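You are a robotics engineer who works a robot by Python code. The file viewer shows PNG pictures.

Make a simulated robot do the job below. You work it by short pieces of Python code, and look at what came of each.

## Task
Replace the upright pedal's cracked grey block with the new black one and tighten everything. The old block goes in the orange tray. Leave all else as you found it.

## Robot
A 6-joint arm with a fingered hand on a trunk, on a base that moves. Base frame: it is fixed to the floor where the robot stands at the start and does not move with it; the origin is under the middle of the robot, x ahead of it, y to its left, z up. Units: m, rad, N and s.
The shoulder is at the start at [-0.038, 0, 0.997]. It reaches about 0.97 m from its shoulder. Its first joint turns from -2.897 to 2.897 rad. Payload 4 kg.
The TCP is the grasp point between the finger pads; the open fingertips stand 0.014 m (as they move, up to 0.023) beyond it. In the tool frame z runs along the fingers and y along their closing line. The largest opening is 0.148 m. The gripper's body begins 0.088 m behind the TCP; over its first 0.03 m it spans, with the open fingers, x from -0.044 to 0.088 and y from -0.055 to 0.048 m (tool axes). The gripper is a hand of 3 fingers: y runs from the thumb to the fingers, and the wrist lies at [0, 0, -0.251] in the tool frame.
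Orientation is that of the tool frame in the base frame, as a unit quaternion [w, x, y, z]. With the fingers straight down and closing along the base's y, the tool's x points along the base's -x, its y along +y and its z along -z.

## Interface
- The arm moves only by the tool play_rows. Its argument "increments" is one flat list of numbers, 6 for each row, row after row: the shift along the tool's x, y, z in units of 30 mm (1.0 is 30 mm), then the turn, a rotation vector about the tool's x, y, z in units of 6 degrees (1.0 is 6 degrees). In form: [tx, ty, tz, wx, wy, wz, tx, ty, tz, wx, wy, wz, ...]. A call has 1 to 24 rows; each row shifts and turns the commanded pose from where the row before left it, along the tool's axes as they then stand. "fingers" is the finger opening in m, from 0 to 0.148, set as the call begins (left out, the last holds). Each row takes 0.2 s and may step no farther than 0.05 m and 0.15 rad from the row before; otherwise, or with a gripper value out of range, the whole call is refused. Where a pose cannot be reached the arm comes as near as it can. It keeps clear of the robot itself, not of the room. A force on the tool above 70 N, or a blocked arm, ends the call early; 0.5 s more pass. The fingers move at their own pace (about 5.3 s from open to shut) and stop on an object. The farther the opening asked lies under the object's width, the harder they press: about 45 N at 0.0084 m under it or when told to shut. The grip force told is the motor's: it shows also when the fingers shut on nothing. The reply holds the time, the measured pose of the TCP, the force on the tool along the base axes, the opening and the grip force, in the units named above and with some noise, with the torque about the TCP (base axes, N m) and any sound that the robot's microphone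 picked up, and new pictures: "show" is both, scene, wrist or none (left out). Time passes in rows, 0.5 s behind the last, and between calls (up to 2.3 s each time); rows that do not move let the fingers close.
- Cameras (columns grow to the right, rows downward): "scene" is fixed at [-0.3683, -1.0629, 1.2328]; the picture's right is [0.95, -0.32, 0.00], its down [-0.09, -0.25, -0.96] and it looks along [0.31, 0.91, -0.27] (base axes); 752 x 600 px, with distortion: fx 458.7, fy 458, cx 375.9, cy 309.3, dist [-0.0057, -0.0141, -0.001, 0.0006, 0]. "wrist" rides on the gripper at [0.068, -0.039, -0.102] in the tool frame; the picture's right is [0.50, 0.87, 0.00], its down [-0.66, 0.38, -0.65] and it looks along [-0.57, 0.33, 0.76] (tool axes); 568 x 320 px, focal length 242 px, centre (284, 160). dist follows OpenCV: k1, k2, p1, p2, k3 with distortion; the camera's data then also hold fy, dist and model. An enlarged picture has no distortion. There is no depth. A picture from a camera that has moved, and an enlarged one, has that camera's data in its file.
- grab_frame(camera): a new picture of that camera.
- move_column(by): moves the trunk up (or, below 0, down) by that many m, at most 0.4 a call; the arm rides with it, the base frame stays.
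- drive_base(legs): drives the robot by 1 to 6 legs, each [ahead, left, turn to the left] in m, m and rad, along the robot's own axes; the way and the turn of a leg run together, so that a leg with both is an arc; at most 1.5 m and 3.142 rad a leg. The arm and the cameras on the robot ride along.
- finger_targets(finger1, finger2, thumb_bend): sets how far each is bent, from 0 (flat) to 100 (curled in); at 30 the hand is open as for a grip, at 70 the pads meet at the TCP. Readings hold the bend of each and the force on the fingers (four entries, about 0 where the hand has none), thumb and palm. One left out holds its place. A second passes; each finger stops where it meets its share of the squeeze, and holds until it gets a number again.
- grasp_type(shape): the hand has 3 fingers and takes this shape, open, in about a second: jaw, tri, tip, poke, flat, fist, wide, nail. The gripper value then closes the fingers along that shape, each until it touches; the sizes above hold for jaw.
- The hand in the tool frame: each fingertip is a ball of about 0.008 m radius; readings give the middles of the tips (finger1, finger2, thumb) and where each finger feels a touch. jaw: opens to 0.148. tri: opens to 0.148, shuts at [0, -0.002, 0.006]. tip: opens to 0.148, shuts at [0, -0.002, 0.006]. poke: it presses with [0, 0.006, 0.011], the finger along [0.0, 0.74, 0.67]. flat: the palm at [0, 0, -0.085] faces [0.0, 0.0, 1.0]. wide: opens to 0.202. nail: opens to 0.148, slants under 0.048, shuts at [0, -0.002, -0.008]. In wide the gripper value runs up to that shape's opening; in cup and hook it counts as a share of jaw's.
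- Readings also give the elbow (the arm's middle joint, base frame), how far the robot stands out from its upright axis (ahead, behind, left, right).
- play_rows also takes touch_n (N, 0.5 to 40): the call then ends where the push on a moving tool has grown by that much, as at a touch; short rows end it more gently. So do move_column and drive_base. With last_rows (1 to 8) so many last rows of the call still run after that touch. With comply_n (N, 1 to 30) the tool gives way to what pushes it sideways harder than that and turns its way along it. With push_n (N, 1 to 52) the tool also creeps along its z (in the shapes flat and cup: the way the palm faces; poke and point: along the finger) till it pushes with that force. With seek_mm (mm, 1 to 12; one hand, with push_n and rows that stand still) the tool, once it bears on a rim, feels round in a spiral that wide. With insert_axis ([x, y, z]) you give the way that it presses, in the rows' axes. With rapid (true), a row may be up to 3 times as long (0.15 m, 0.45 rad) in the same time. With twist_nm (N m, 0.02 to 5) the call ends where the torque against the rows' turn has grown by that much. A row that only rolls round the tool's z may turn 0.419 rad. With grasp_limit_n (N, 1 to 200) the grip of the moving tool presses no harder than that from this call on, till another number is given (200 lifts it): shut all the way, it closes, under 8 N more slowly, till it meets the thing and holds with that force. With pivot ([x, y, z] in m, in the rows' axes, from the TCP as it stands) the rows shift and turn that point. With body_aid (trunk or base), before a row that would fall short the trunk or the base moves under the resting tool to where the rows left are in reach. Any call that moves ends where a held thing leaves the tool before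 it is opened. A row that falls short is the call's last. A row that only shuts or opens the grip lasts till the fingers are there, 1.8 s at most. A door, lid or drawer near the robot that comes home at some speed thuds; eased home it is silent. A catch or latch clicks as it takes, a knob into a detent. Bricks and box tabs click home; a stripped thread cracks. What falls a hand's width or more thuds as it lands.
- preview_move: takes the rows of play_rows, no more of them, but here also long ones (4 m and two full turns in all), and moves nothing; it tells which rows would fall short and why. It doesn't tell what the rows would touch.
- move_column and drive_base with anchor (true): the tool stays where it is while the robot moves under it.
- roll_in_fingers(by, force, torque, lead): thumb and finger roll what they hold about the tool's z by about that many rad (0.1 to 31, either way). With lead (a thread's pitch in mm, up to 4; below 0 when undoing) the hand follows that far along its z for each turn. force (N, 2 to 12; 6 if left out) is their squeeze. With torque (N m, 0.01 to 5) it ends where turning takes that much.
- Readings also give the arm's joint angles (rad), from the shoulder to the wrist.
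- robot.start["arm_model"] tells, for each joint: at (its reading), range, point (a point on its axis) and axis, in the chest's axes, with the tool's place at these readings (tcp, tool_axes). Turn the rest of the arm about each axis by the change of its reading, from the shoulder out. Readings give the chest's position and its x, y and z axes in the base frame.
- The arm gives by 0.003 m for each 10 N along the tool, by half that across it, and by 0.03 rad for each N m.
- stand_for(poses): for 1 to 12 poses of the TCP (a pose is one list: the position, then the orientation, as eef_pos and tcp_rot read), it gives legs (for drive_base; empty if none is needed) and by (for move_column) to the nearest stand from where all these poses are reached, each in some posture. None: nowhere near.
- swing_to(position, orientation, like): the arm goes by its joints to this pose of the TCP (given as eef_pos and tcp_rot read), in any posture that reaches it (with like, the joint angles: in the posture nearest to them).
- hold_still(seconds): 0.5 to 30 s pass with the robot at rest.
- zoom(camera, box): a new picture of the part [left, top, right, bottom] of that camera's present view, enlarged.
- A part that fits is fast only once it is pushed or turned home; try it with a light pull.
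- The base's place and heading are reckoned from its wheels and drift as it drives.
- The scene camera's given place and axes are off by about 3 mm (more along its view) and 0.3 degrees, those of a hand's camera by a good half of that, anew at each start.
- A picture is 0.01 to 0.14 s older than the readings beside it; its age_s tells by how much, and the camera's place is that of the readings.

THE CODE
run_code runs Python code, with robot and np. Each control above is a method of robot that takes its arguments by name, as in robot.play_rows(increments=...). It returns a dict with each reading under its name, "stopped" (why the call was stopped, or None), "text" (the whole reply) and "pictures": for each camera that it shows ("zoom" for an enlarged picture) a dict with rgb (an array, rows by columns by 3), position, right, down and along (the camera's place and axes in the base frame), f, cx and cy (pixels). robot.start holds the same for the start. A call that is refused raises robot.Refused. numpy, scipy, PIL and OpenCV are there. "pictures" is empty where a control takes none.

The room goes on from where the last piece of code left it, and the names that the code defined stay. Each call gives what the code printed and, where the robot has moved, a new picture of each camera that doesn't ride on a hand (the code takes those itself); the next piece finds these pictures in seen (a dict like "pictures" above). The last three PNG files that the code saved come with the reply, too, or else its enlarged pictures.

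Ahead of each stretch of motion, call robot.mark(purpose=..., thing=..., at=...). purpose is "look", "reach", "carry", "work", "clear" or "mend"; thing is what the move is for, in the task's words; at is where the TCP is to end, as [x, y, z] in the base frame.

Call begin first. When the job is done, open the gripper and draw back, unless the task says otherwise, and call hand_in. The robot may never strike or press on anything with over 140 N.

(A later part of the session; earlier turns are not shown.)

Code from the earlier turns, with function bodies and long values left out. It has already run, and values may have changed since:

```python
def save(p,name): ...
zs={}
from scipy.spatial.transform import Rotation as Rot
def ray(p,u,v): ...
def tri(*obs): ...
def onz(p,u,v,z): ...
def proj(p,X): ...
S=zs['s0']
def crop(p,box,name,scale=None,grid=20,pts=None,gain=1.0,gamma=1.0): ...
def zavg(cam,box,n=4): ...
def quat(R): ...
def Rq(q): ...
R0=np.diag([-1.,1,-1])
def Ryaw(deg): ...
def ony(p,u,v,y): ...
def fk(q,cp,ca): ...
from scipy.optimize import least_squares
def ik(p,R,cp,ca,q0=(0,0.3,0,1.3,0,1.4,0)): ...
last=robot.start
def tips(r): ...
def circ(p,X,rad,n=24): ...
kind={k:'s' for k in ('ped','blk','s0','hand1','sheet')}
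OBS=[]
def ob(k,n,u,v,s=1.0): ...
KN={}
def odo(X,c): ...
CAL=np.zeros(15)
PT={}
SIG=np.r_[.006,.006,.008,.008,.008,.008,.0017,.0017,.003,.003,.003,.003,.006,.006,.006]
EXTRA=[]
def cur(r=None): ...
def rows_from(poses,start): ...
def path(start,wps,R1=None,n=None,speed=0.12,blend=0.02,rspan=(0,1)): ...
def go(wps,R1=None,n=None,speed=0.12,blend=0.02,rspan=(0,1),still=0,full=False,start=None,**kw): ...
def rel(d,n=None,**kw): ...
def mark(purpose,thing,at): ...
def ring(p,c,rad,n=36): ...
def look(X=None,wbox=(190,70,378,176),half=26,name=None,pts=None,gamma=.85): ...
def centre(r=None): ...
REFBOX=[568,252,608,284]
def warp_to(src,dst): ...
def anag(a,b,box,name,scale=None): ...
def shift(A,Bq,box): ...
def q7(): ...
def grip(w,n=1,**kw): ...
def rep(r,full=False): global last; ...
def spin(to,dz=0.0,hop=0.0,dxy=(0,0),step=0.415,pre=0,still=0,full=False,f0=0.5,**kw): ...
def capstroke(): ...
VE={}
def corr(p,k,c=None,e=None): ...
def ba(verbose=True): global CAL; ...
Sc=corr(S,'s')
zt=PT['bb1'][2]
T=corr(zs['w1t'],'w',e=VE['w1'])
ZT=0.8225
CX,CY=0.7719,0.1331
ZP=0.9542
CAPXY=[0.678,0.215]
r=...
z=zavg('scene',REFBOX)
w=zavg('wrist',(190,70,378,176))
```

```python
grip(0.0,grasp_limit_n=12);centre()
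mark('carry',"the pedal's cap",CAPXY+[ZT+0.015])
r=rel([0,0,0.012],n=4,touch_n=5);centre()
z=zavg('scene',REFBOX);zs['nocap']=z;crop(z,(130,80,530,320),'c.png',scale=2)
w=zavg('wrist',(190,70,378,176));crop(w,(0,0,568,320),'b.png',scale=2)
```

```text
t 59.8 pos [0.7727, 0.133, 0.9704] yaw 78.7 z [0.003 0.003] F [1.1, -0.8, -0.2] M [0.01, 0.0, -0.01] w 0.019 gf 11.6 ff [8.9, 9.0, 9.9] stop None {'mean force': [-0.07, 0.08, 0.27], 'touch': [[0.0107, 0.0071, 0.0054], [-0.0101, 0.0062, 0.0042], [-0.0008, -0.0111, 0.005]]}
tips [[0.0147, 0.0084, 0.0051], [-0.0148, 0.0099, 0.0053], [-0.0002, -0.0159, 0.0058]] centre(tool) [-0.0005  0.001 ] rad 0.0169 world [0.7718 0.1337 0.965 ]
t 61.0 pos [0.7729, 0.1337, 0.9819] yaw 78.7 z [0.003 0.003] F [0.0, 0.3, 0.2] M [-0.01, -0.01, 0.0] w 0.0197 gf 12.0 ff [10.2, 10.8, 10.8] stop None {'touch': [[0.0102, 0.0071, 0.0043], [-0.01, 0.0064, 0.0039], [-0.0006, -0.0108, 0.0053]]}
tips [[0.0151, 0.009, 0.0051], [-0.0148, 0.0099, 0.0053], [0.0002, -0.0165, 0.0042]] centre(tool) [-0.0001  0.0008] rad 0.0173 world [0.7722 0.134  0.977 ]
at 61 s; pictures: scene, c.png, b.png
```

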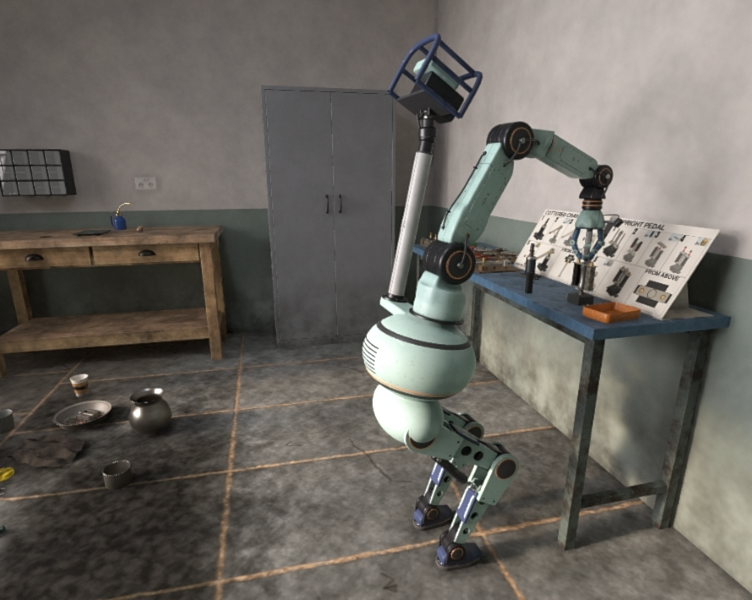

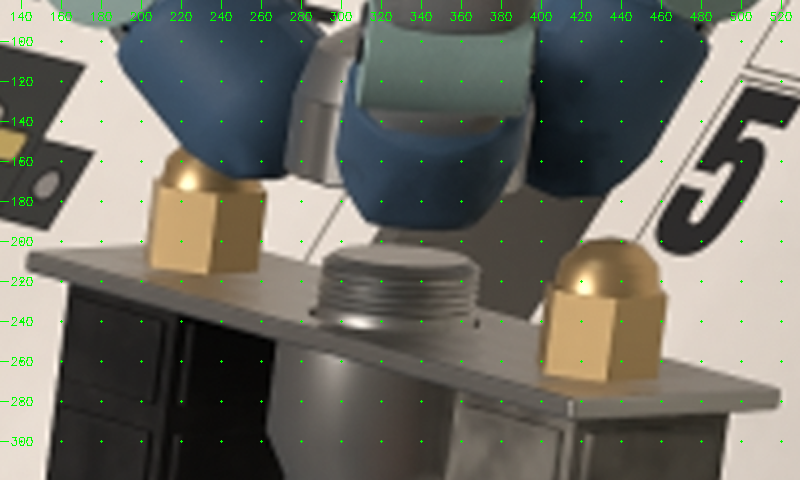

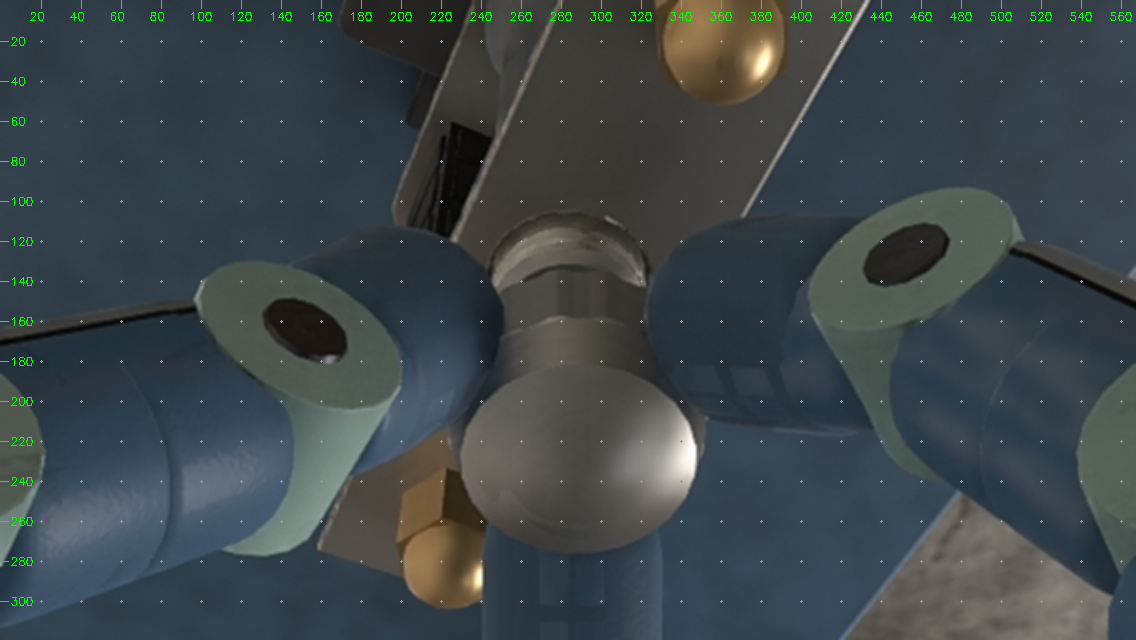

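```python
p=cur()[0]
r=go([[p[0],p[1],1.008],[0.69,0.205,1.008],CAPXY+[0.95],CAPXY+[ZT+0.024]],Ryaw(-70),n=21,blend=0.03)
if r['stopped'] is None:
    r=go(CAPXY+[ZT+0.010],Ryaw(-70),n=7,touch_n=2)
s,w=look(name='v8');print(tips(last))
```

```text
t 65.7 pos [0.6772, 0.2121, 0.8474] yaw -69.6 z [ 0.003 -0.002] F [0.0, 0.1, 0.1] M [0.01, -0.03, -0.03] w 0.0198 gf 12.3 ff [10.7, 11.2, 10.7] stop None {'touch': [[0.0088, 0.007, 0.0044], [-0.0106, 0.0073, 0.0041], [-0.001, -0.0103, 0.0033]]}
t 67.7 pos [0.6775, 0.2172, 0.8353] yaw -70.1 z [-0.005  0.003] F [0.6, -0.2, 1.1] M [0.0, 0.01, 0.04] w 0.0197 gf 11.4 ff [10.8, 11.0, 11.4] stop stopped in row 7: the force on the tool changed by as much as was asked; the commanded pose now lies on the row's line, as far along as the tool got {'touch': [[0.0096, 0.0065, 0.003], [-0.0111, 0.006, 0.004], [-0.0011, -0.0105, 0.0053]], 'stopped in row 7': "the force on the tool changed by as much as was asked; the commanded pose now lies on the row's line, as far along as the tool got"}
[[0.6813 0.2333 0.8306]
 [0.6918 0.2067 0.8299]
 [0.6623 0.2122 0.8305]]
at 68 s; pictures: scene, a.png, b.png
```

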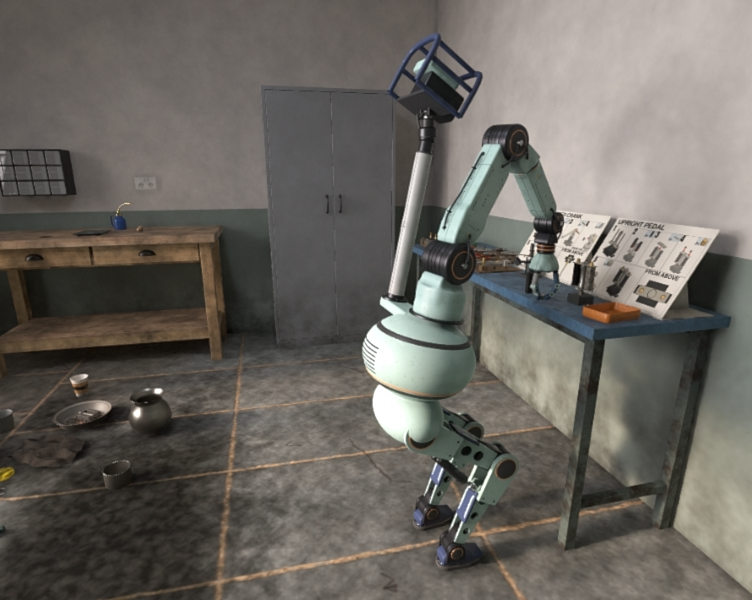

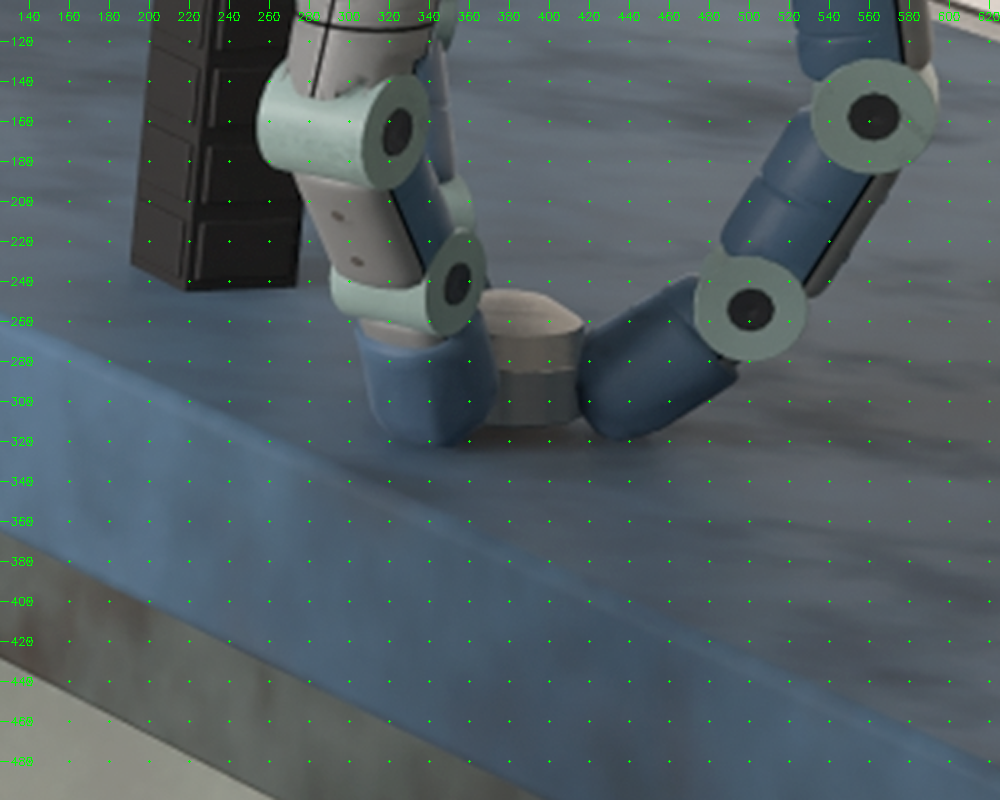

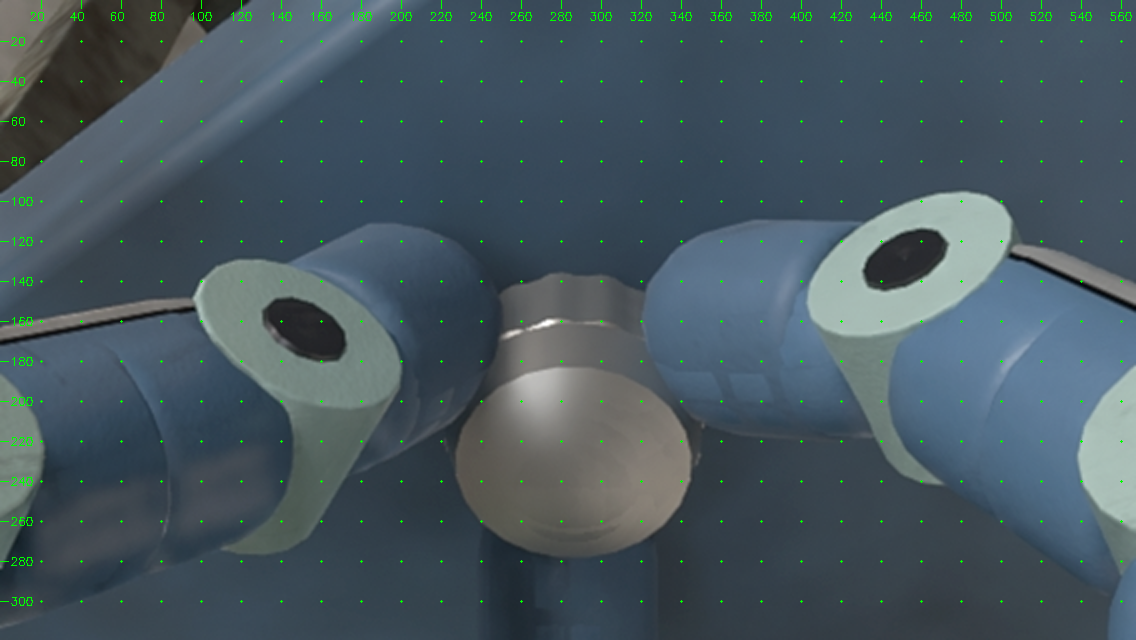

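```python
q=corr(zs['v5w'],'w',e=VE['v5w'])
def angs(q,uvs,c,z):
    a=[onz(q,u,v,z)[:2]-c[:2] for u,v in uvs];print([(round(np.degrees(np.arctan2(d[1],d[0]))%60,1),round(np.linalg.norm(d),4)) for d in a])
    return np.degrees(np.angle(np.mean([np.exp(6j*np.arctan2(d[1],d[0])) for d in a])))/6%60
aN=angs(q,[(93,73),(130,69),(154,97)],PT['nutN'],ZP)
q=corr(zs['w2p'],'w',e=VE['w2p']);aF=angs(q,[(304,84),(325,73),(346,92)],PT['nutF'],ZP);print(aN,aF)
def yaw_of(q7v): return -95.35-np.degrees(q7v-0.143)
def pick_yaw(a,qlo,qhi):
    c=[a+60*k for k in range(-6,4) if qlo<=0.143-np.radians(a+60*k+95.35)<=qhi];return c
yF=pick_yaw(aF,1.85,2.9)[0];print(yF)
CAPW=centre()
mark('clear',"the pedal's cap",CAPXY+[0.87])
grip(0.030)
p=cur()[0];NF=PT['nutF'][:2].copy();NN=PT['nutN'][:2].copy()
def path(start,wps,R1=None,n=None,speed=0.12,blend=0.02,rspan=(0,1),_old=path):
    # R1 may be a number: yaw in degrees, unwrapped against joint 7
    if R1 is None or not np.isscalar(R1): return _old(start,wps,R1,n,speed,blend,rspan)
    y0=Rot.from_matrix(start[1]@R0.T).as_euler('ZYX',degrees=True)[0];y0+=360*np.round((yaw_of(q7())-y0)/360)
    Ps=_old(start,wps,Ryaw(y0),n,speed,blend);n=len(Ps)
    v=np.ones(n);i0=int(round(rspan[0]*n));i1=int(round(rspan[1]*n));v[:i0]=0;v[i1:]=0
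    if i1-i0>3: v[i0]=v[i1-1]=0.5
    s=np.cumsum(v)/v.sum()
    return [(p,Rot.from_euler('z',(R1-y0)*t,degrees=True).as_matrix()@R) for (p,R),t in zip(Ps,s)]
r=go([p[0],p[1],0.875],-90.,n=4,rspan=(0.25,1))
zs['capw']=zavg('wrist',(190,40,378,146));kind['capw']='w';crop(zs['capw'],(0,0,568,320),'c.png',scale=2)
mark('reach',"the far brass nut",list(NF)+[ZP+0.015])
yv=max(yF,-90-190)
r=go([[0.68,0.21,1.015],list(NF)+[1.015],list(NF)+[0.99]],float(yv),n=int(min(24,np.ceil(abs(yv+90)/8.3)+1)),blend=0.03,fingers=0.018)
print(q7())
s,w=look(name='v9',pts=lambda q:[proj(q,PT[n]) for n in ('nutN','nutF','pnb','pnf','pff','pfb')])
```

```text
[(np.float64(57.7), np.float64(0.0063)), (np.float64(53.6), np.float64(0.0065)), (np.float64(52.7), np.float64(0.0066))]
[(np.float64(55.8), np.float64(0.0066)), (np.float64(55.3), np.float64(0.0061)), (np.float64(34.9), np.float64(0.0064))]
54.656757973082215 50.544422233010636
-249.45557776698936
tips [[0.0138, 0.0091, 0.0047], [-0.0148, 0.0099, 0.0053], [0.0005, -0.016, 0.0049]] centre(tool) [-0.0007  0.0007] rad 0.0168 world [0.6784 0.2168 0.8303]
t 68.6 pos [0.6775, 0.2171, 0.8352] yaw -70.1 z [-0.005  0.003] F [-0.5, 0.0, 0.7] M [0.03, 0.0, 0.0] w 0.0286 gf 0.1 ff [0.1, 0.2, 0.4] stop None {'mean force': [0.14, 0.24, 0.75], 'touch': [None, None, [-0.0019, -0.0222, 0.0152]]}
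t 69.9 pos [0.6777, 0.2172, 0.8752] yaw -90.0 z [ 0.001 -0.007] F [0.0, -0.1, 1.2] M [0.0, 0.01, 0.01] w 0.0303 gf 0.1 ff [0.0, 0.1, 0.0] stop None {}
t 74.5 pos [0.7754, 0.1657, 0.9871] yaw 110.4 z [-0.007  0.   ] F [1.3, -0.6, 0.4] M [-0.03, -0.03, 0.0] w 0.0179 gf 0.1 ff [0.0, 0.0, 0.0] stop None {}
2.908
at 75 s; pictures: scene, c.png, a.png, b.png
```

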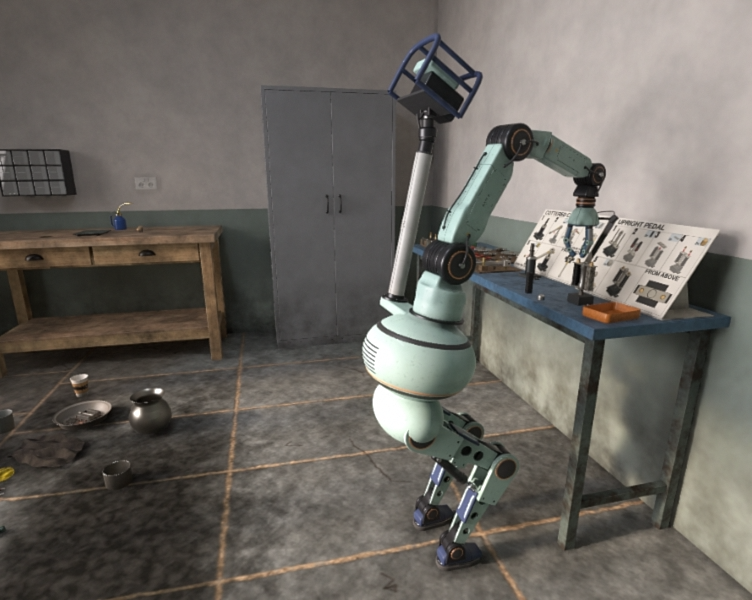

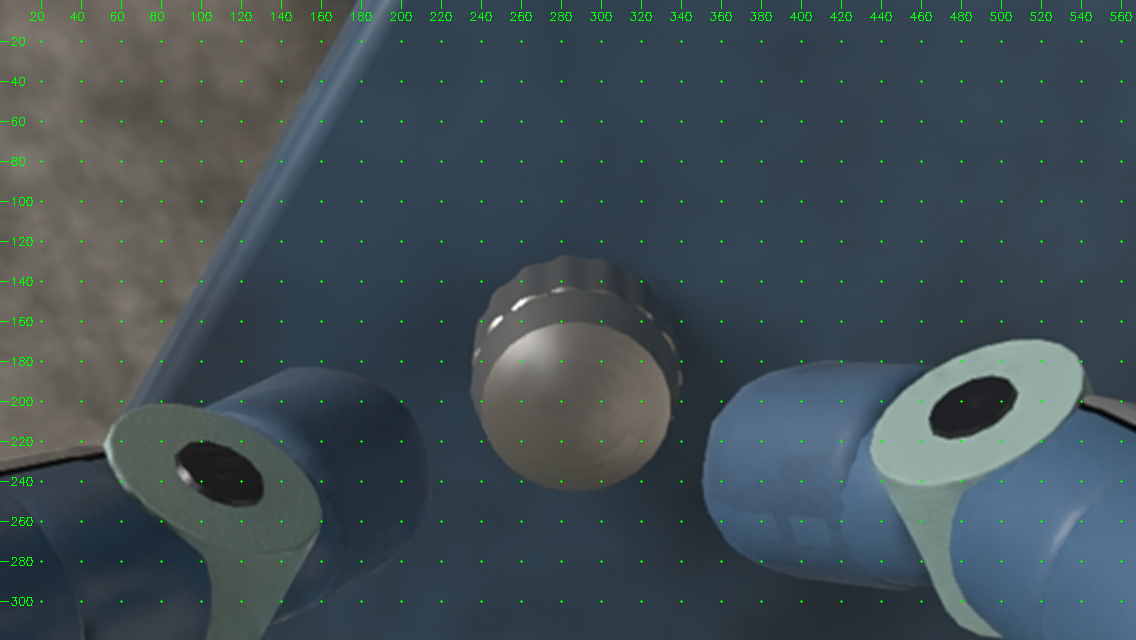

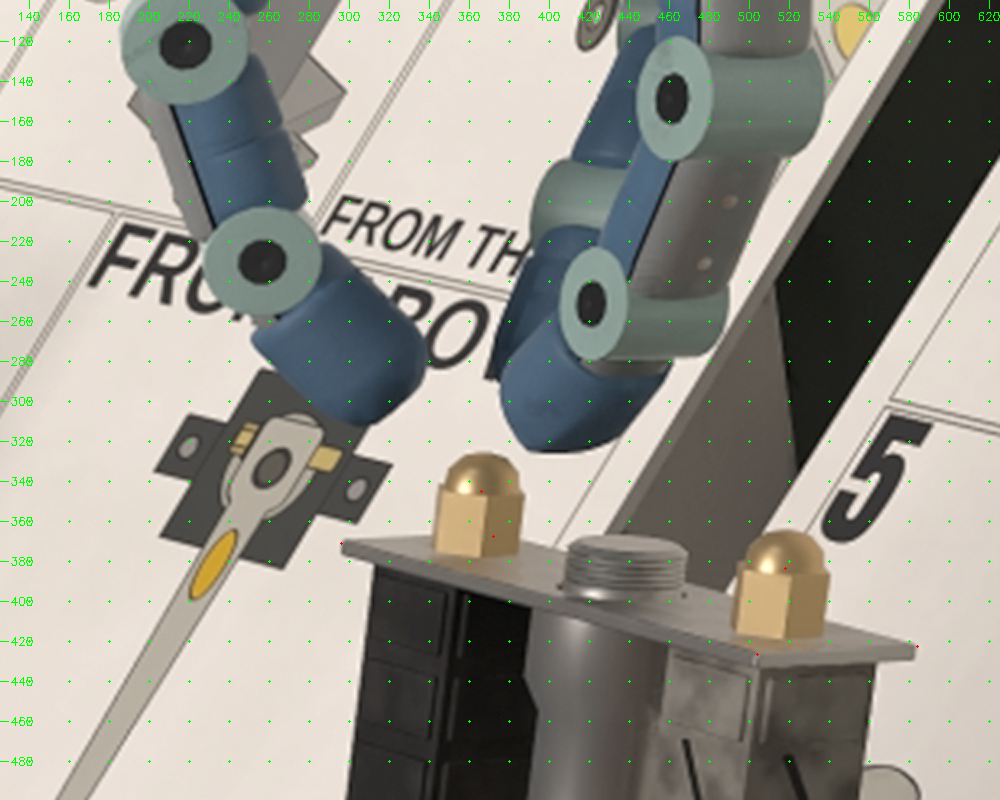

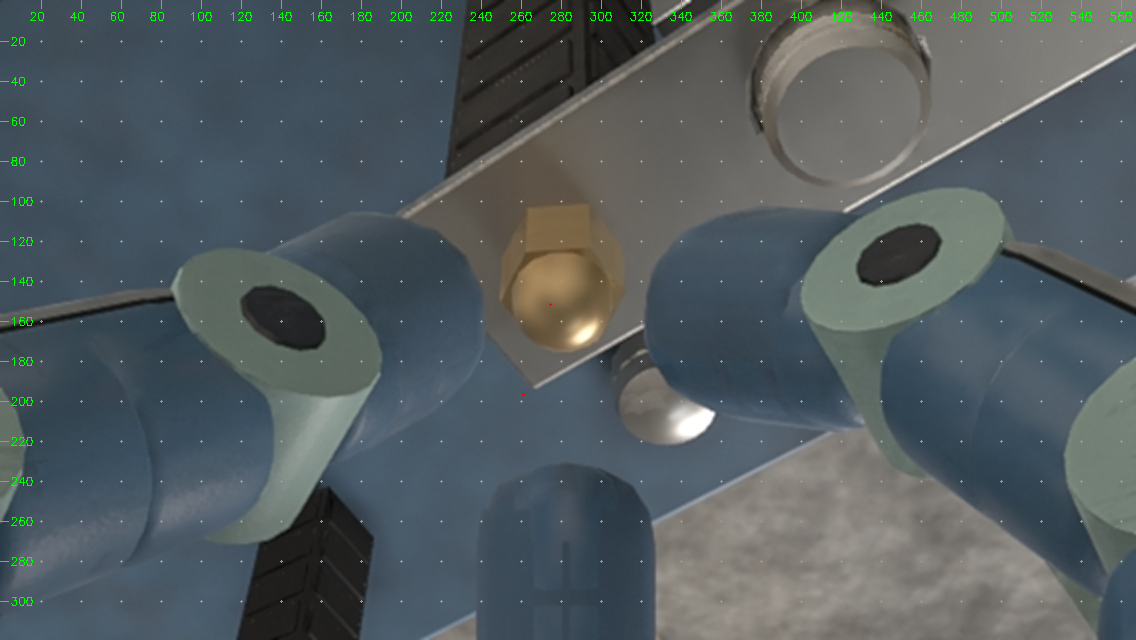

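```python
X=onz(w,280.5,149,0.9636);print(X)
r=go([X[0],X[1],0.9688],Ryaw(110.4),n=4,fingers=0.014,touch_n=3)
grip(0.0,grasp_limit_n=15);centre()
s,w=look(name='v10',pts=lambda q:[proj(q,PT[n]) for n in ('nutN','nutF','pnb','pnf','pff','pfb')])
```

```text
[0.7746 0.1646 0.9636]
t 75.8 pos [0.7753, 0.1641, 0.9696] yaw 110.5 z [0.005 0.004] F [0.8, -0.3, 0.5] M [0.03, -0.01, 0.0] w 0.0128 gf 0.1 ff [0.1, 0.0, 0.1] stop None {}
t 76.8 pos [0.7743, 0.1646, 0.9714] yaw 110.5 z [0.008 0.004] F [1.5, 0.7, 1.6] M [0.02, -0.01, -0.01] w 0.0062 gf 14.8 ff [11.9, 11.8, 14.8] stop None {'mean force': [0.75, 0.48, 0.81], 'touch': [[0.003, 0.0015, 0.0065], [-0.0052, 0.003, 0.0066], [-0.0004, -0.0061, 0.0079]]}
tips [[0.0077, 0.0036, 0.0045], [-0.0091, 0.0043, 0.0051], [0.0004, -0.0115, 0.0072]] centre(tool) [-0.0009 -0.0015] rad 0.01 world [0.7755 0.166  0.9658]
at 77 s; pictures: scene, a.png, b.png
```

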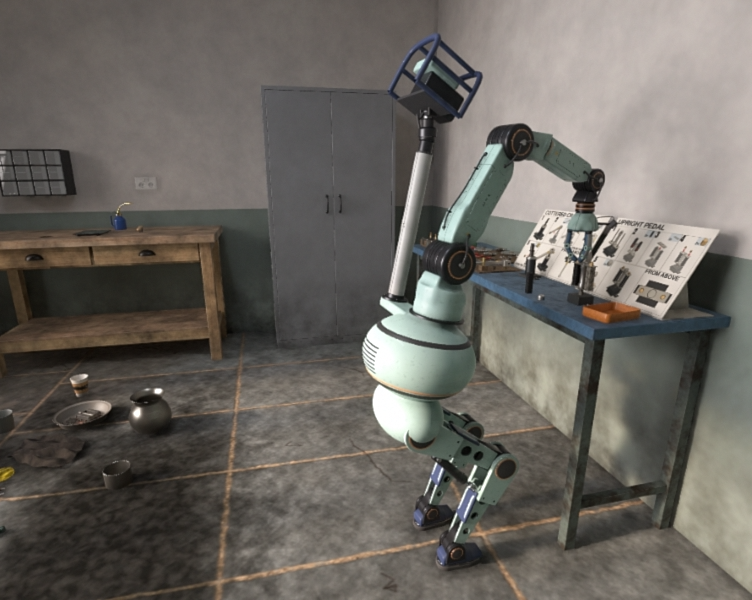

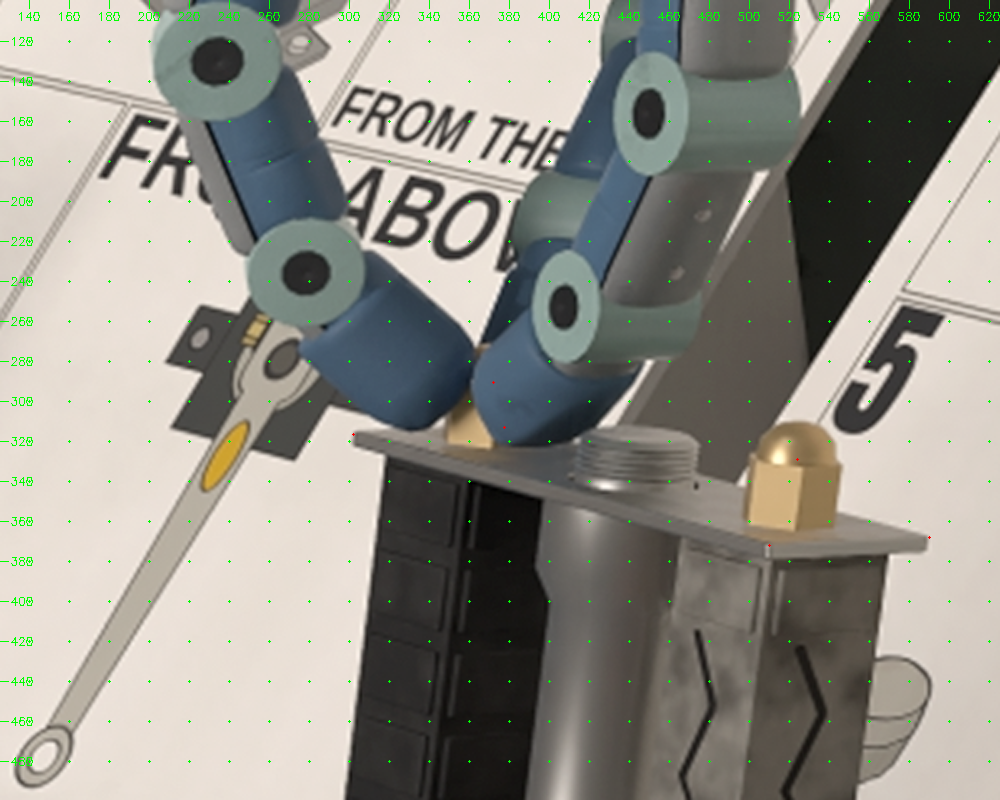

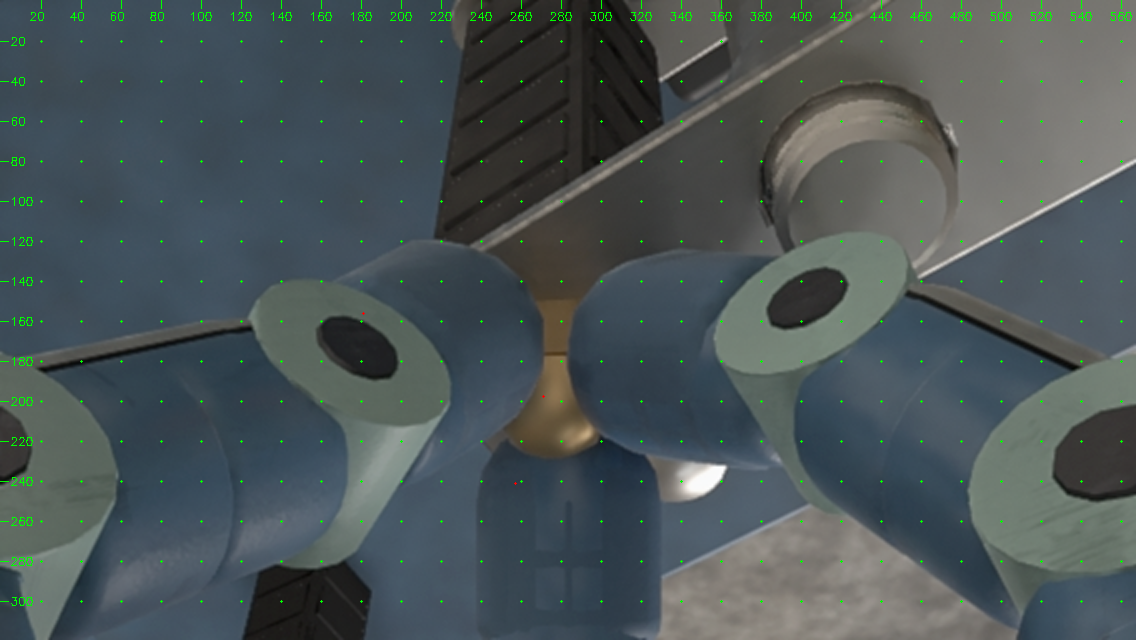

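```python
mark('work',"unscrew the far brass nut",list(NF)+[0.970])
spin(q7()-0.5,dz=-0.0015,f0=1,dxy=(0.0004,0.0008),still=2);centre()
s,w=look(name='v11',pts=lambda q:[proj(q,PT[n]) for n in ('nutN','nutF','pnb','pnf','pff','pfb')])
```

```text
t 77.9 pos [0.7757, 0.1658, 0.972] yaw 139.2 z [0.009 0.001] F [0.7, -0.9, 6.4] M [0.03, -0.01, -0.04] w 0.0065 gf 14.3 ff [13.4, 14.7, 15.8] stop None {'mean force': [0.51, 0.08, 5.89], 'touch': [[0.0035, 0.0017, 0.007], [-0.005, 0.0025, 0.0068], [0.0, -0.0058, 0.0071]]}
   q7 2.402
tips [[0.0071, 0.0049, 0.0048], [-0.0091, 0.0043, 0.0051], [0.0002, -0.0106, 0.0048]] centre(tool) [-0.0008 -0.0009] rad 0.0098 world [0.7757 0.167  0.9671]
at 78 s; pictures: scene, a.png, b.png
```

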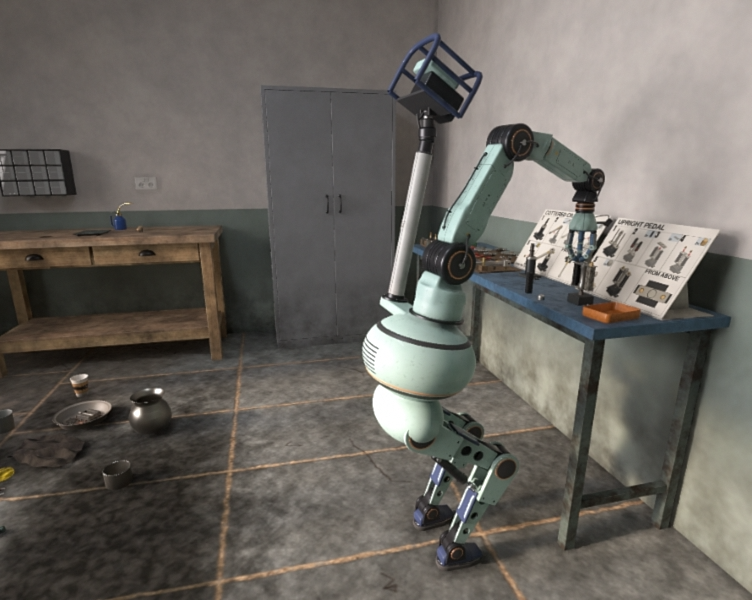

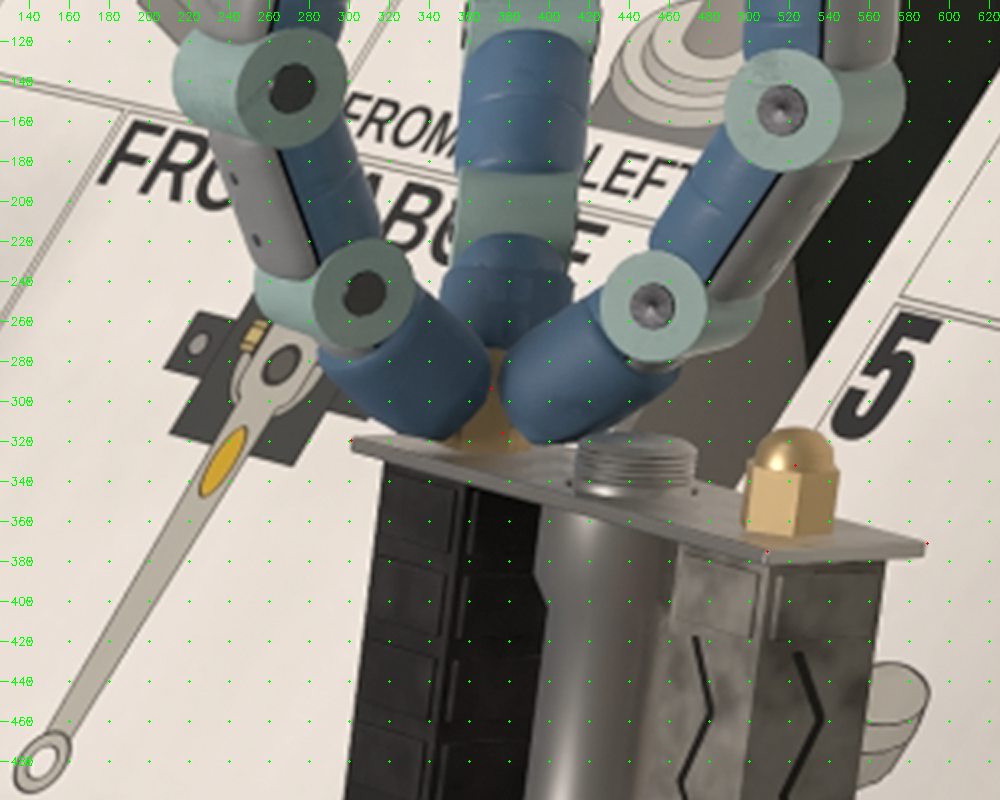

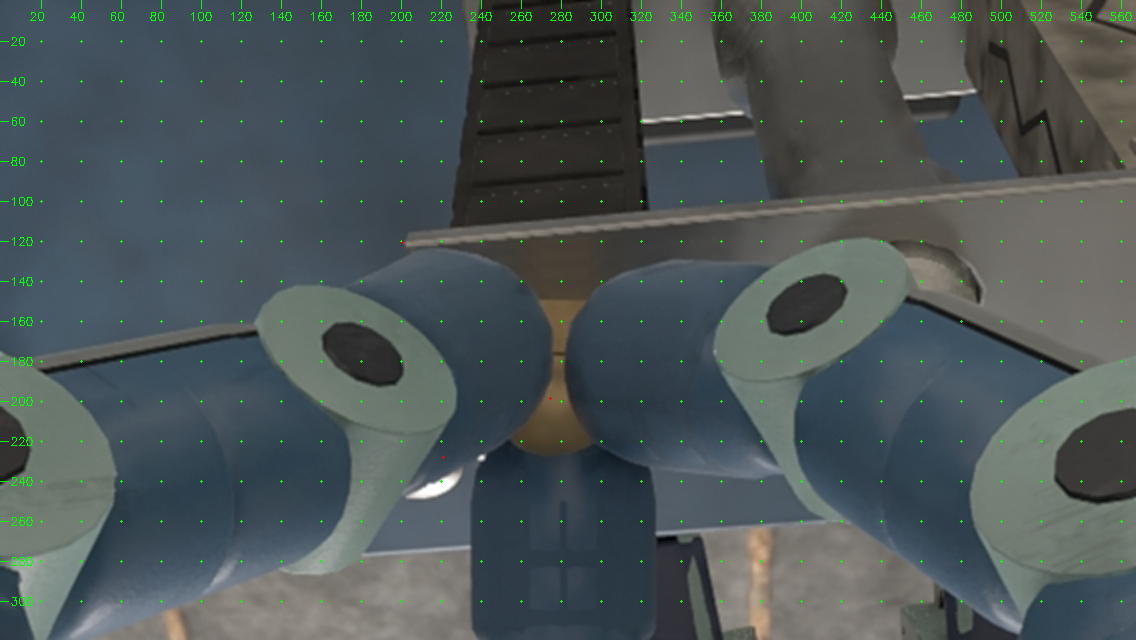

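```python
spin(-2.9,dz=0.002,f0=0.6);centre()
grip(0.015)
z=zavg('scene',REFBOX);crop(z,(130,80,530,320),'c.png',scale=2)
p=cur()[0]
spin(q7()+5*np.pi/3,dz=0.9685-p[2],hop=0.002,f0=0)
s,w=look(name='v12',pts=lambda q:[proj(q,PT[n]) for n in ('nutN','nutF','pnb','pnf','pff','pfb')])
```

```text
t 81.3 pos [0.7754, 0.1644, 0.9727] yaw 83.2 z [ 0.01  -0.002] F [1.3, 0.7, 4.6] M [0.04, -0.05, -0.02] w 0.0072 gf 15.1 ff [12.0, 14.7, 15.9] stop None {'touch': [[0.0031, 0.0018, 0.0069], [-0.005, 0.0026, 0.007], [0.0004, -0.0059, 0.0076]]}
   q7 -2.901
tips [[0.0078, 0.0052, 0.0058], [-0.0091, 0.0043, 0.0051], [0.0, -0.0101, 0.0053]] centre(tool) [-0.0004 -0.0003] rad 0.0098 world [0.7758 0.1647 0.9673]
t 82.9 pos [0.7754, 0.1645, 0.9726] yaw 83.2 z [ 0.01  -0.002] F [0.9, -0.8, -0.3] M [-0.01, 0.01, 0.03] w 0.0148 gf 0.0 ff [0.0, 0.0, 0.1] stop None {'mean force': [-0.18, -0.13, 0.57]}
t 86.2 pos [0.7747, 0.1659, 0.9693] yaw 142.8 z [0.007 0.002] F [-0.8, 1.0, 5.7] M [0.01, -0.02, 0.04] w 0.0153 gf 0.0 ff [2.0, 0.0, 3.2] stop None {'touch': [[0.0099, 0.0088, 0.0145], None, [0.0004, -0.0158, 0.014]]}
   q7 2.34
at 86 s; pictures: scene, c.png, a.png, b.png
```

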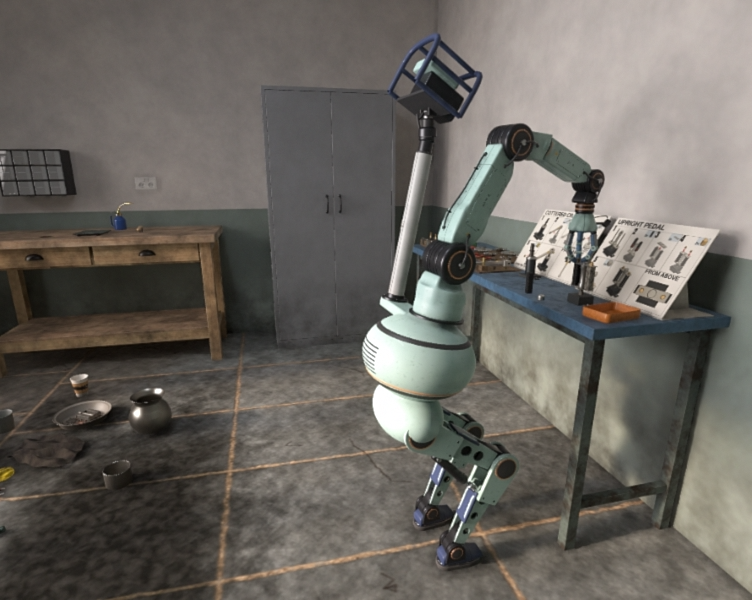

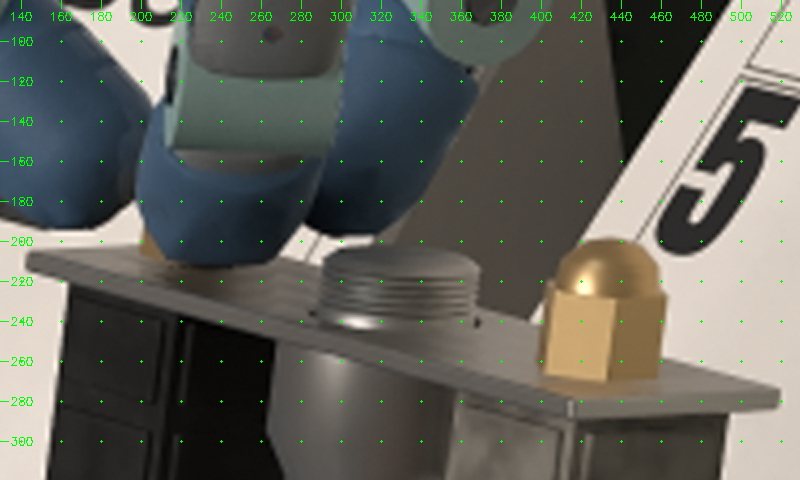

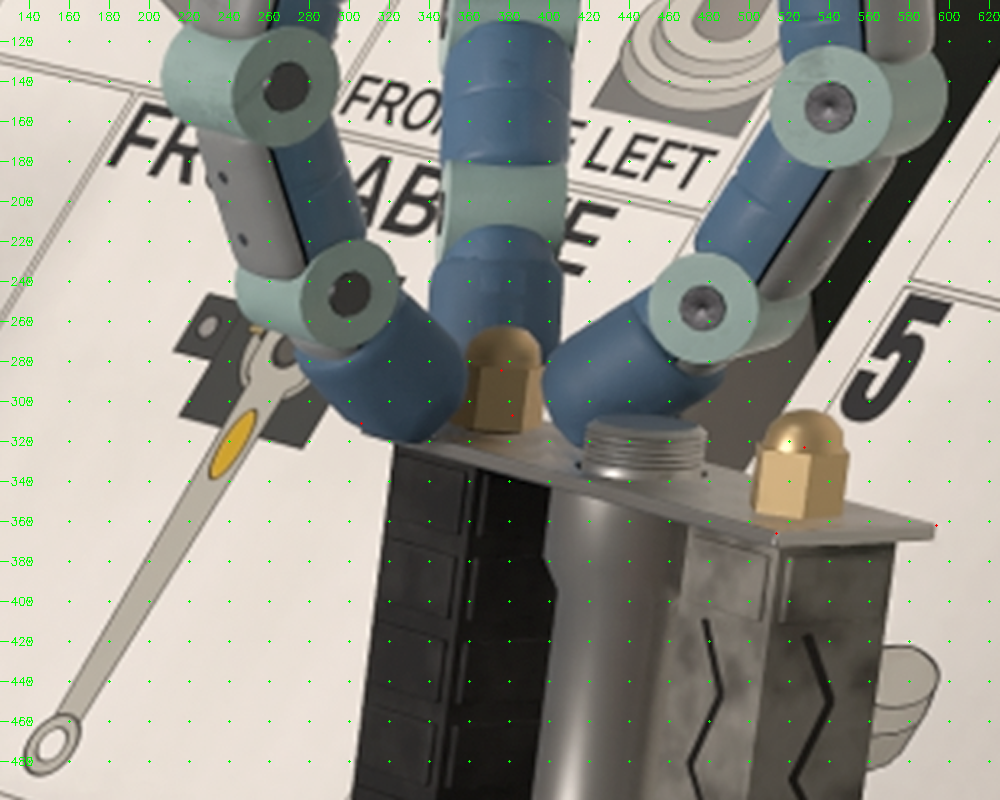

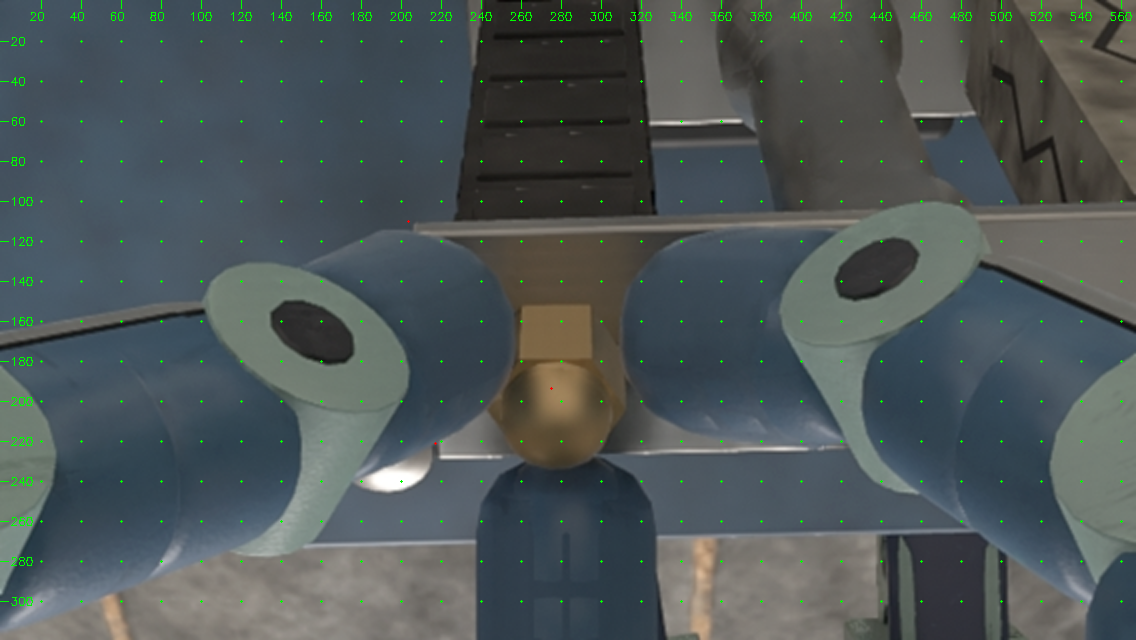

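```python
rel([0,0,0.0015],n=2,still=2,fingers=0.0,grasp_limit_n=10);centre()
spin(-2.9,dz=0.0035,f0=0.25,still=3);centre()
s,w=look(name='v13',pts=lambda q:[proj(q,PT[n]) for n in ('nutN','nutF','pnb','pnf','pff','pfb')])
z=zavg('scene',REFBOX);crop(z,(130,80,530,320),'c.png',scale=2)
```

```text
t 87.7 pos [0.7746, 0.1656, 0.9687] yaw 142.8 z [0.005 0.003] F [0.7, 0.2, 4.3] M [0.02, 0.14, 0.02] w 0.0072 gf 9.9 ff [8.4, 11.1, 11.4] stop None {'mean force': [0.69, -0.31, 4.95], 'touch': [[0.005, 0.0032, 0.0061], [-0.0119, 0.0033, 0.015], [-0.0002, -0.0063, 0.0074]]}
tips [[0.0094, 0.0045, 0.0061], [-0.0109, 0.0069, 0.0058], [0.0002, -0.0127, 0.0064]] centre(tool) [-0.0015 -0.0007] rad 0.0121 world [0.7739 0.1671 0.9626]
t 91.2 pos [0.7755, 0.1664, 0.9698] yaw 83.7 z [0.003 0.003] F [1.0, 2.1, -1.4] M [0.02, 0.01, 0.03] w 0.0071 gf 9.6 ff [8.8, 9.7, 10.3] stop None {'mean force': [0.9, 3.2, -1.18], 'touch': [[0.0053, 0.0019, 0.0053], [-0.0065, -0.0002, 0.0053], [-0.0014, -0.0058, 0.0062]]}
   q7 -2.911
tips [[0.0099, 0.0052, 0.0051], [-0.0111, 0.0015, 0.0048], [-0.0001, -0.011, 0.0062]] centre(tool) [-0.      0.0001] rad 0.0111 world [0.7754 0.1665 0.9644]
at 91 s; pictures: scene, a.png, b.png, c.png
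```

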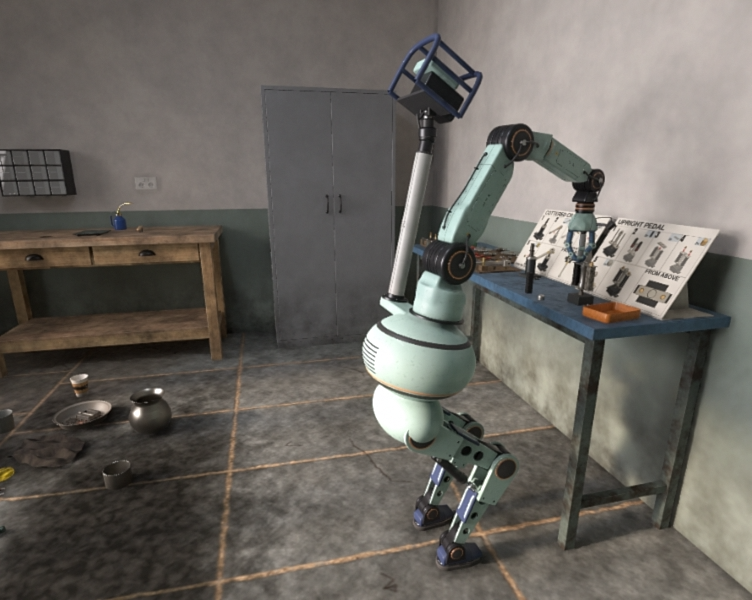

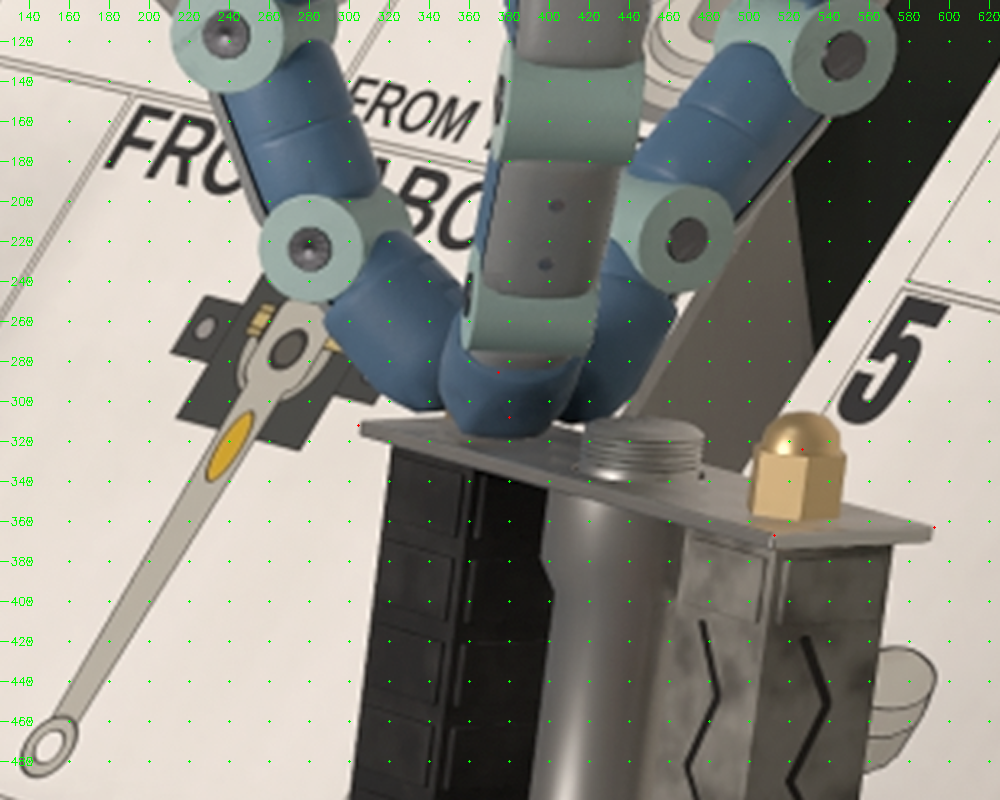

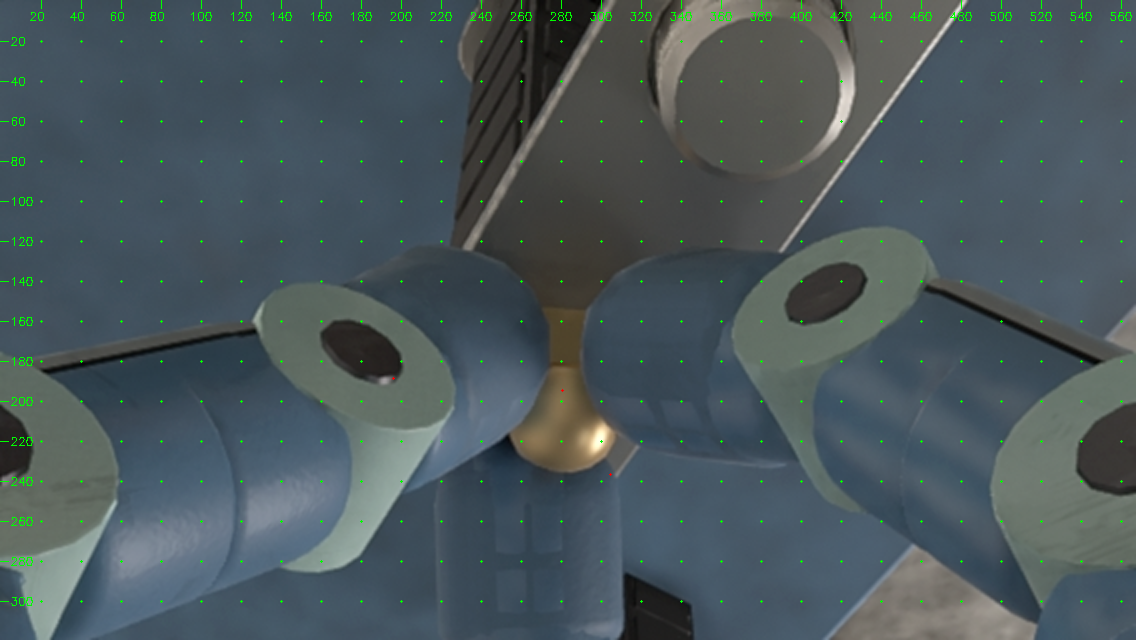

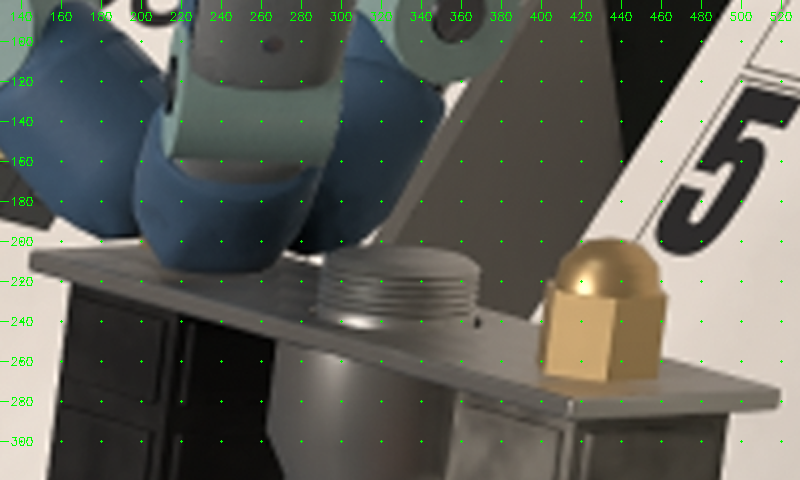

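```python
def cmd():
    # commanded pose from previews (nothing moves)
    def pv(rows):
        r=robot.preview_move(increments=[float(x) for x in rows]);k=[k for k in r if k.startswith('fingertips at')][0];return np.array(r[k],float)
    ft=np.array(last['fingertips']).mean(0)
    A=[];M=[]
    for i in range(3):
        d=np.zeros(6);d[i]=0.50037/0.03
        a=pv(d).mean(0);b=pv(-d).mean(0);A.append((a-b)/2/0.50037);M.append((a+b)/2)
    U,_,V=np.linalg.svd(np.array(A).T);R=U@V
    return np.mean(M,0)-R@ft,R
r=robot.preview_move(increments=[0.]*6);print(r['text'],r.keys())
c=cmd();print(c[0],c[1],cur())
```

```text
every row is in reach
fingertips at the last pose, as now bent (base frame): [[0.769, 0.157, 0.966], [0.774, 0.176, 0.966], [0.786, 0.164, 0.965]] dict_keys(['stopped', 'text', 'every row is in reach', 'fingertips at the last pose, as now bent (base frame)', 'pictures'])
[0.7748 0.1653 0.9712] [[-0.1179 -0.993   0.0061]
 [-0.993   0.1179  0.0013]
 [-0.002  -0.0059 -1.    ]] (array([0.7755, 0.1664, 0.9698]), array([[-0.1101, -0.9939,  0.003 ],
       [-0.9939,  0.1101,  0.0027],
       [-0.003 , -0.0027, -1.    ]]))
at 91 s; pictures: scene
```

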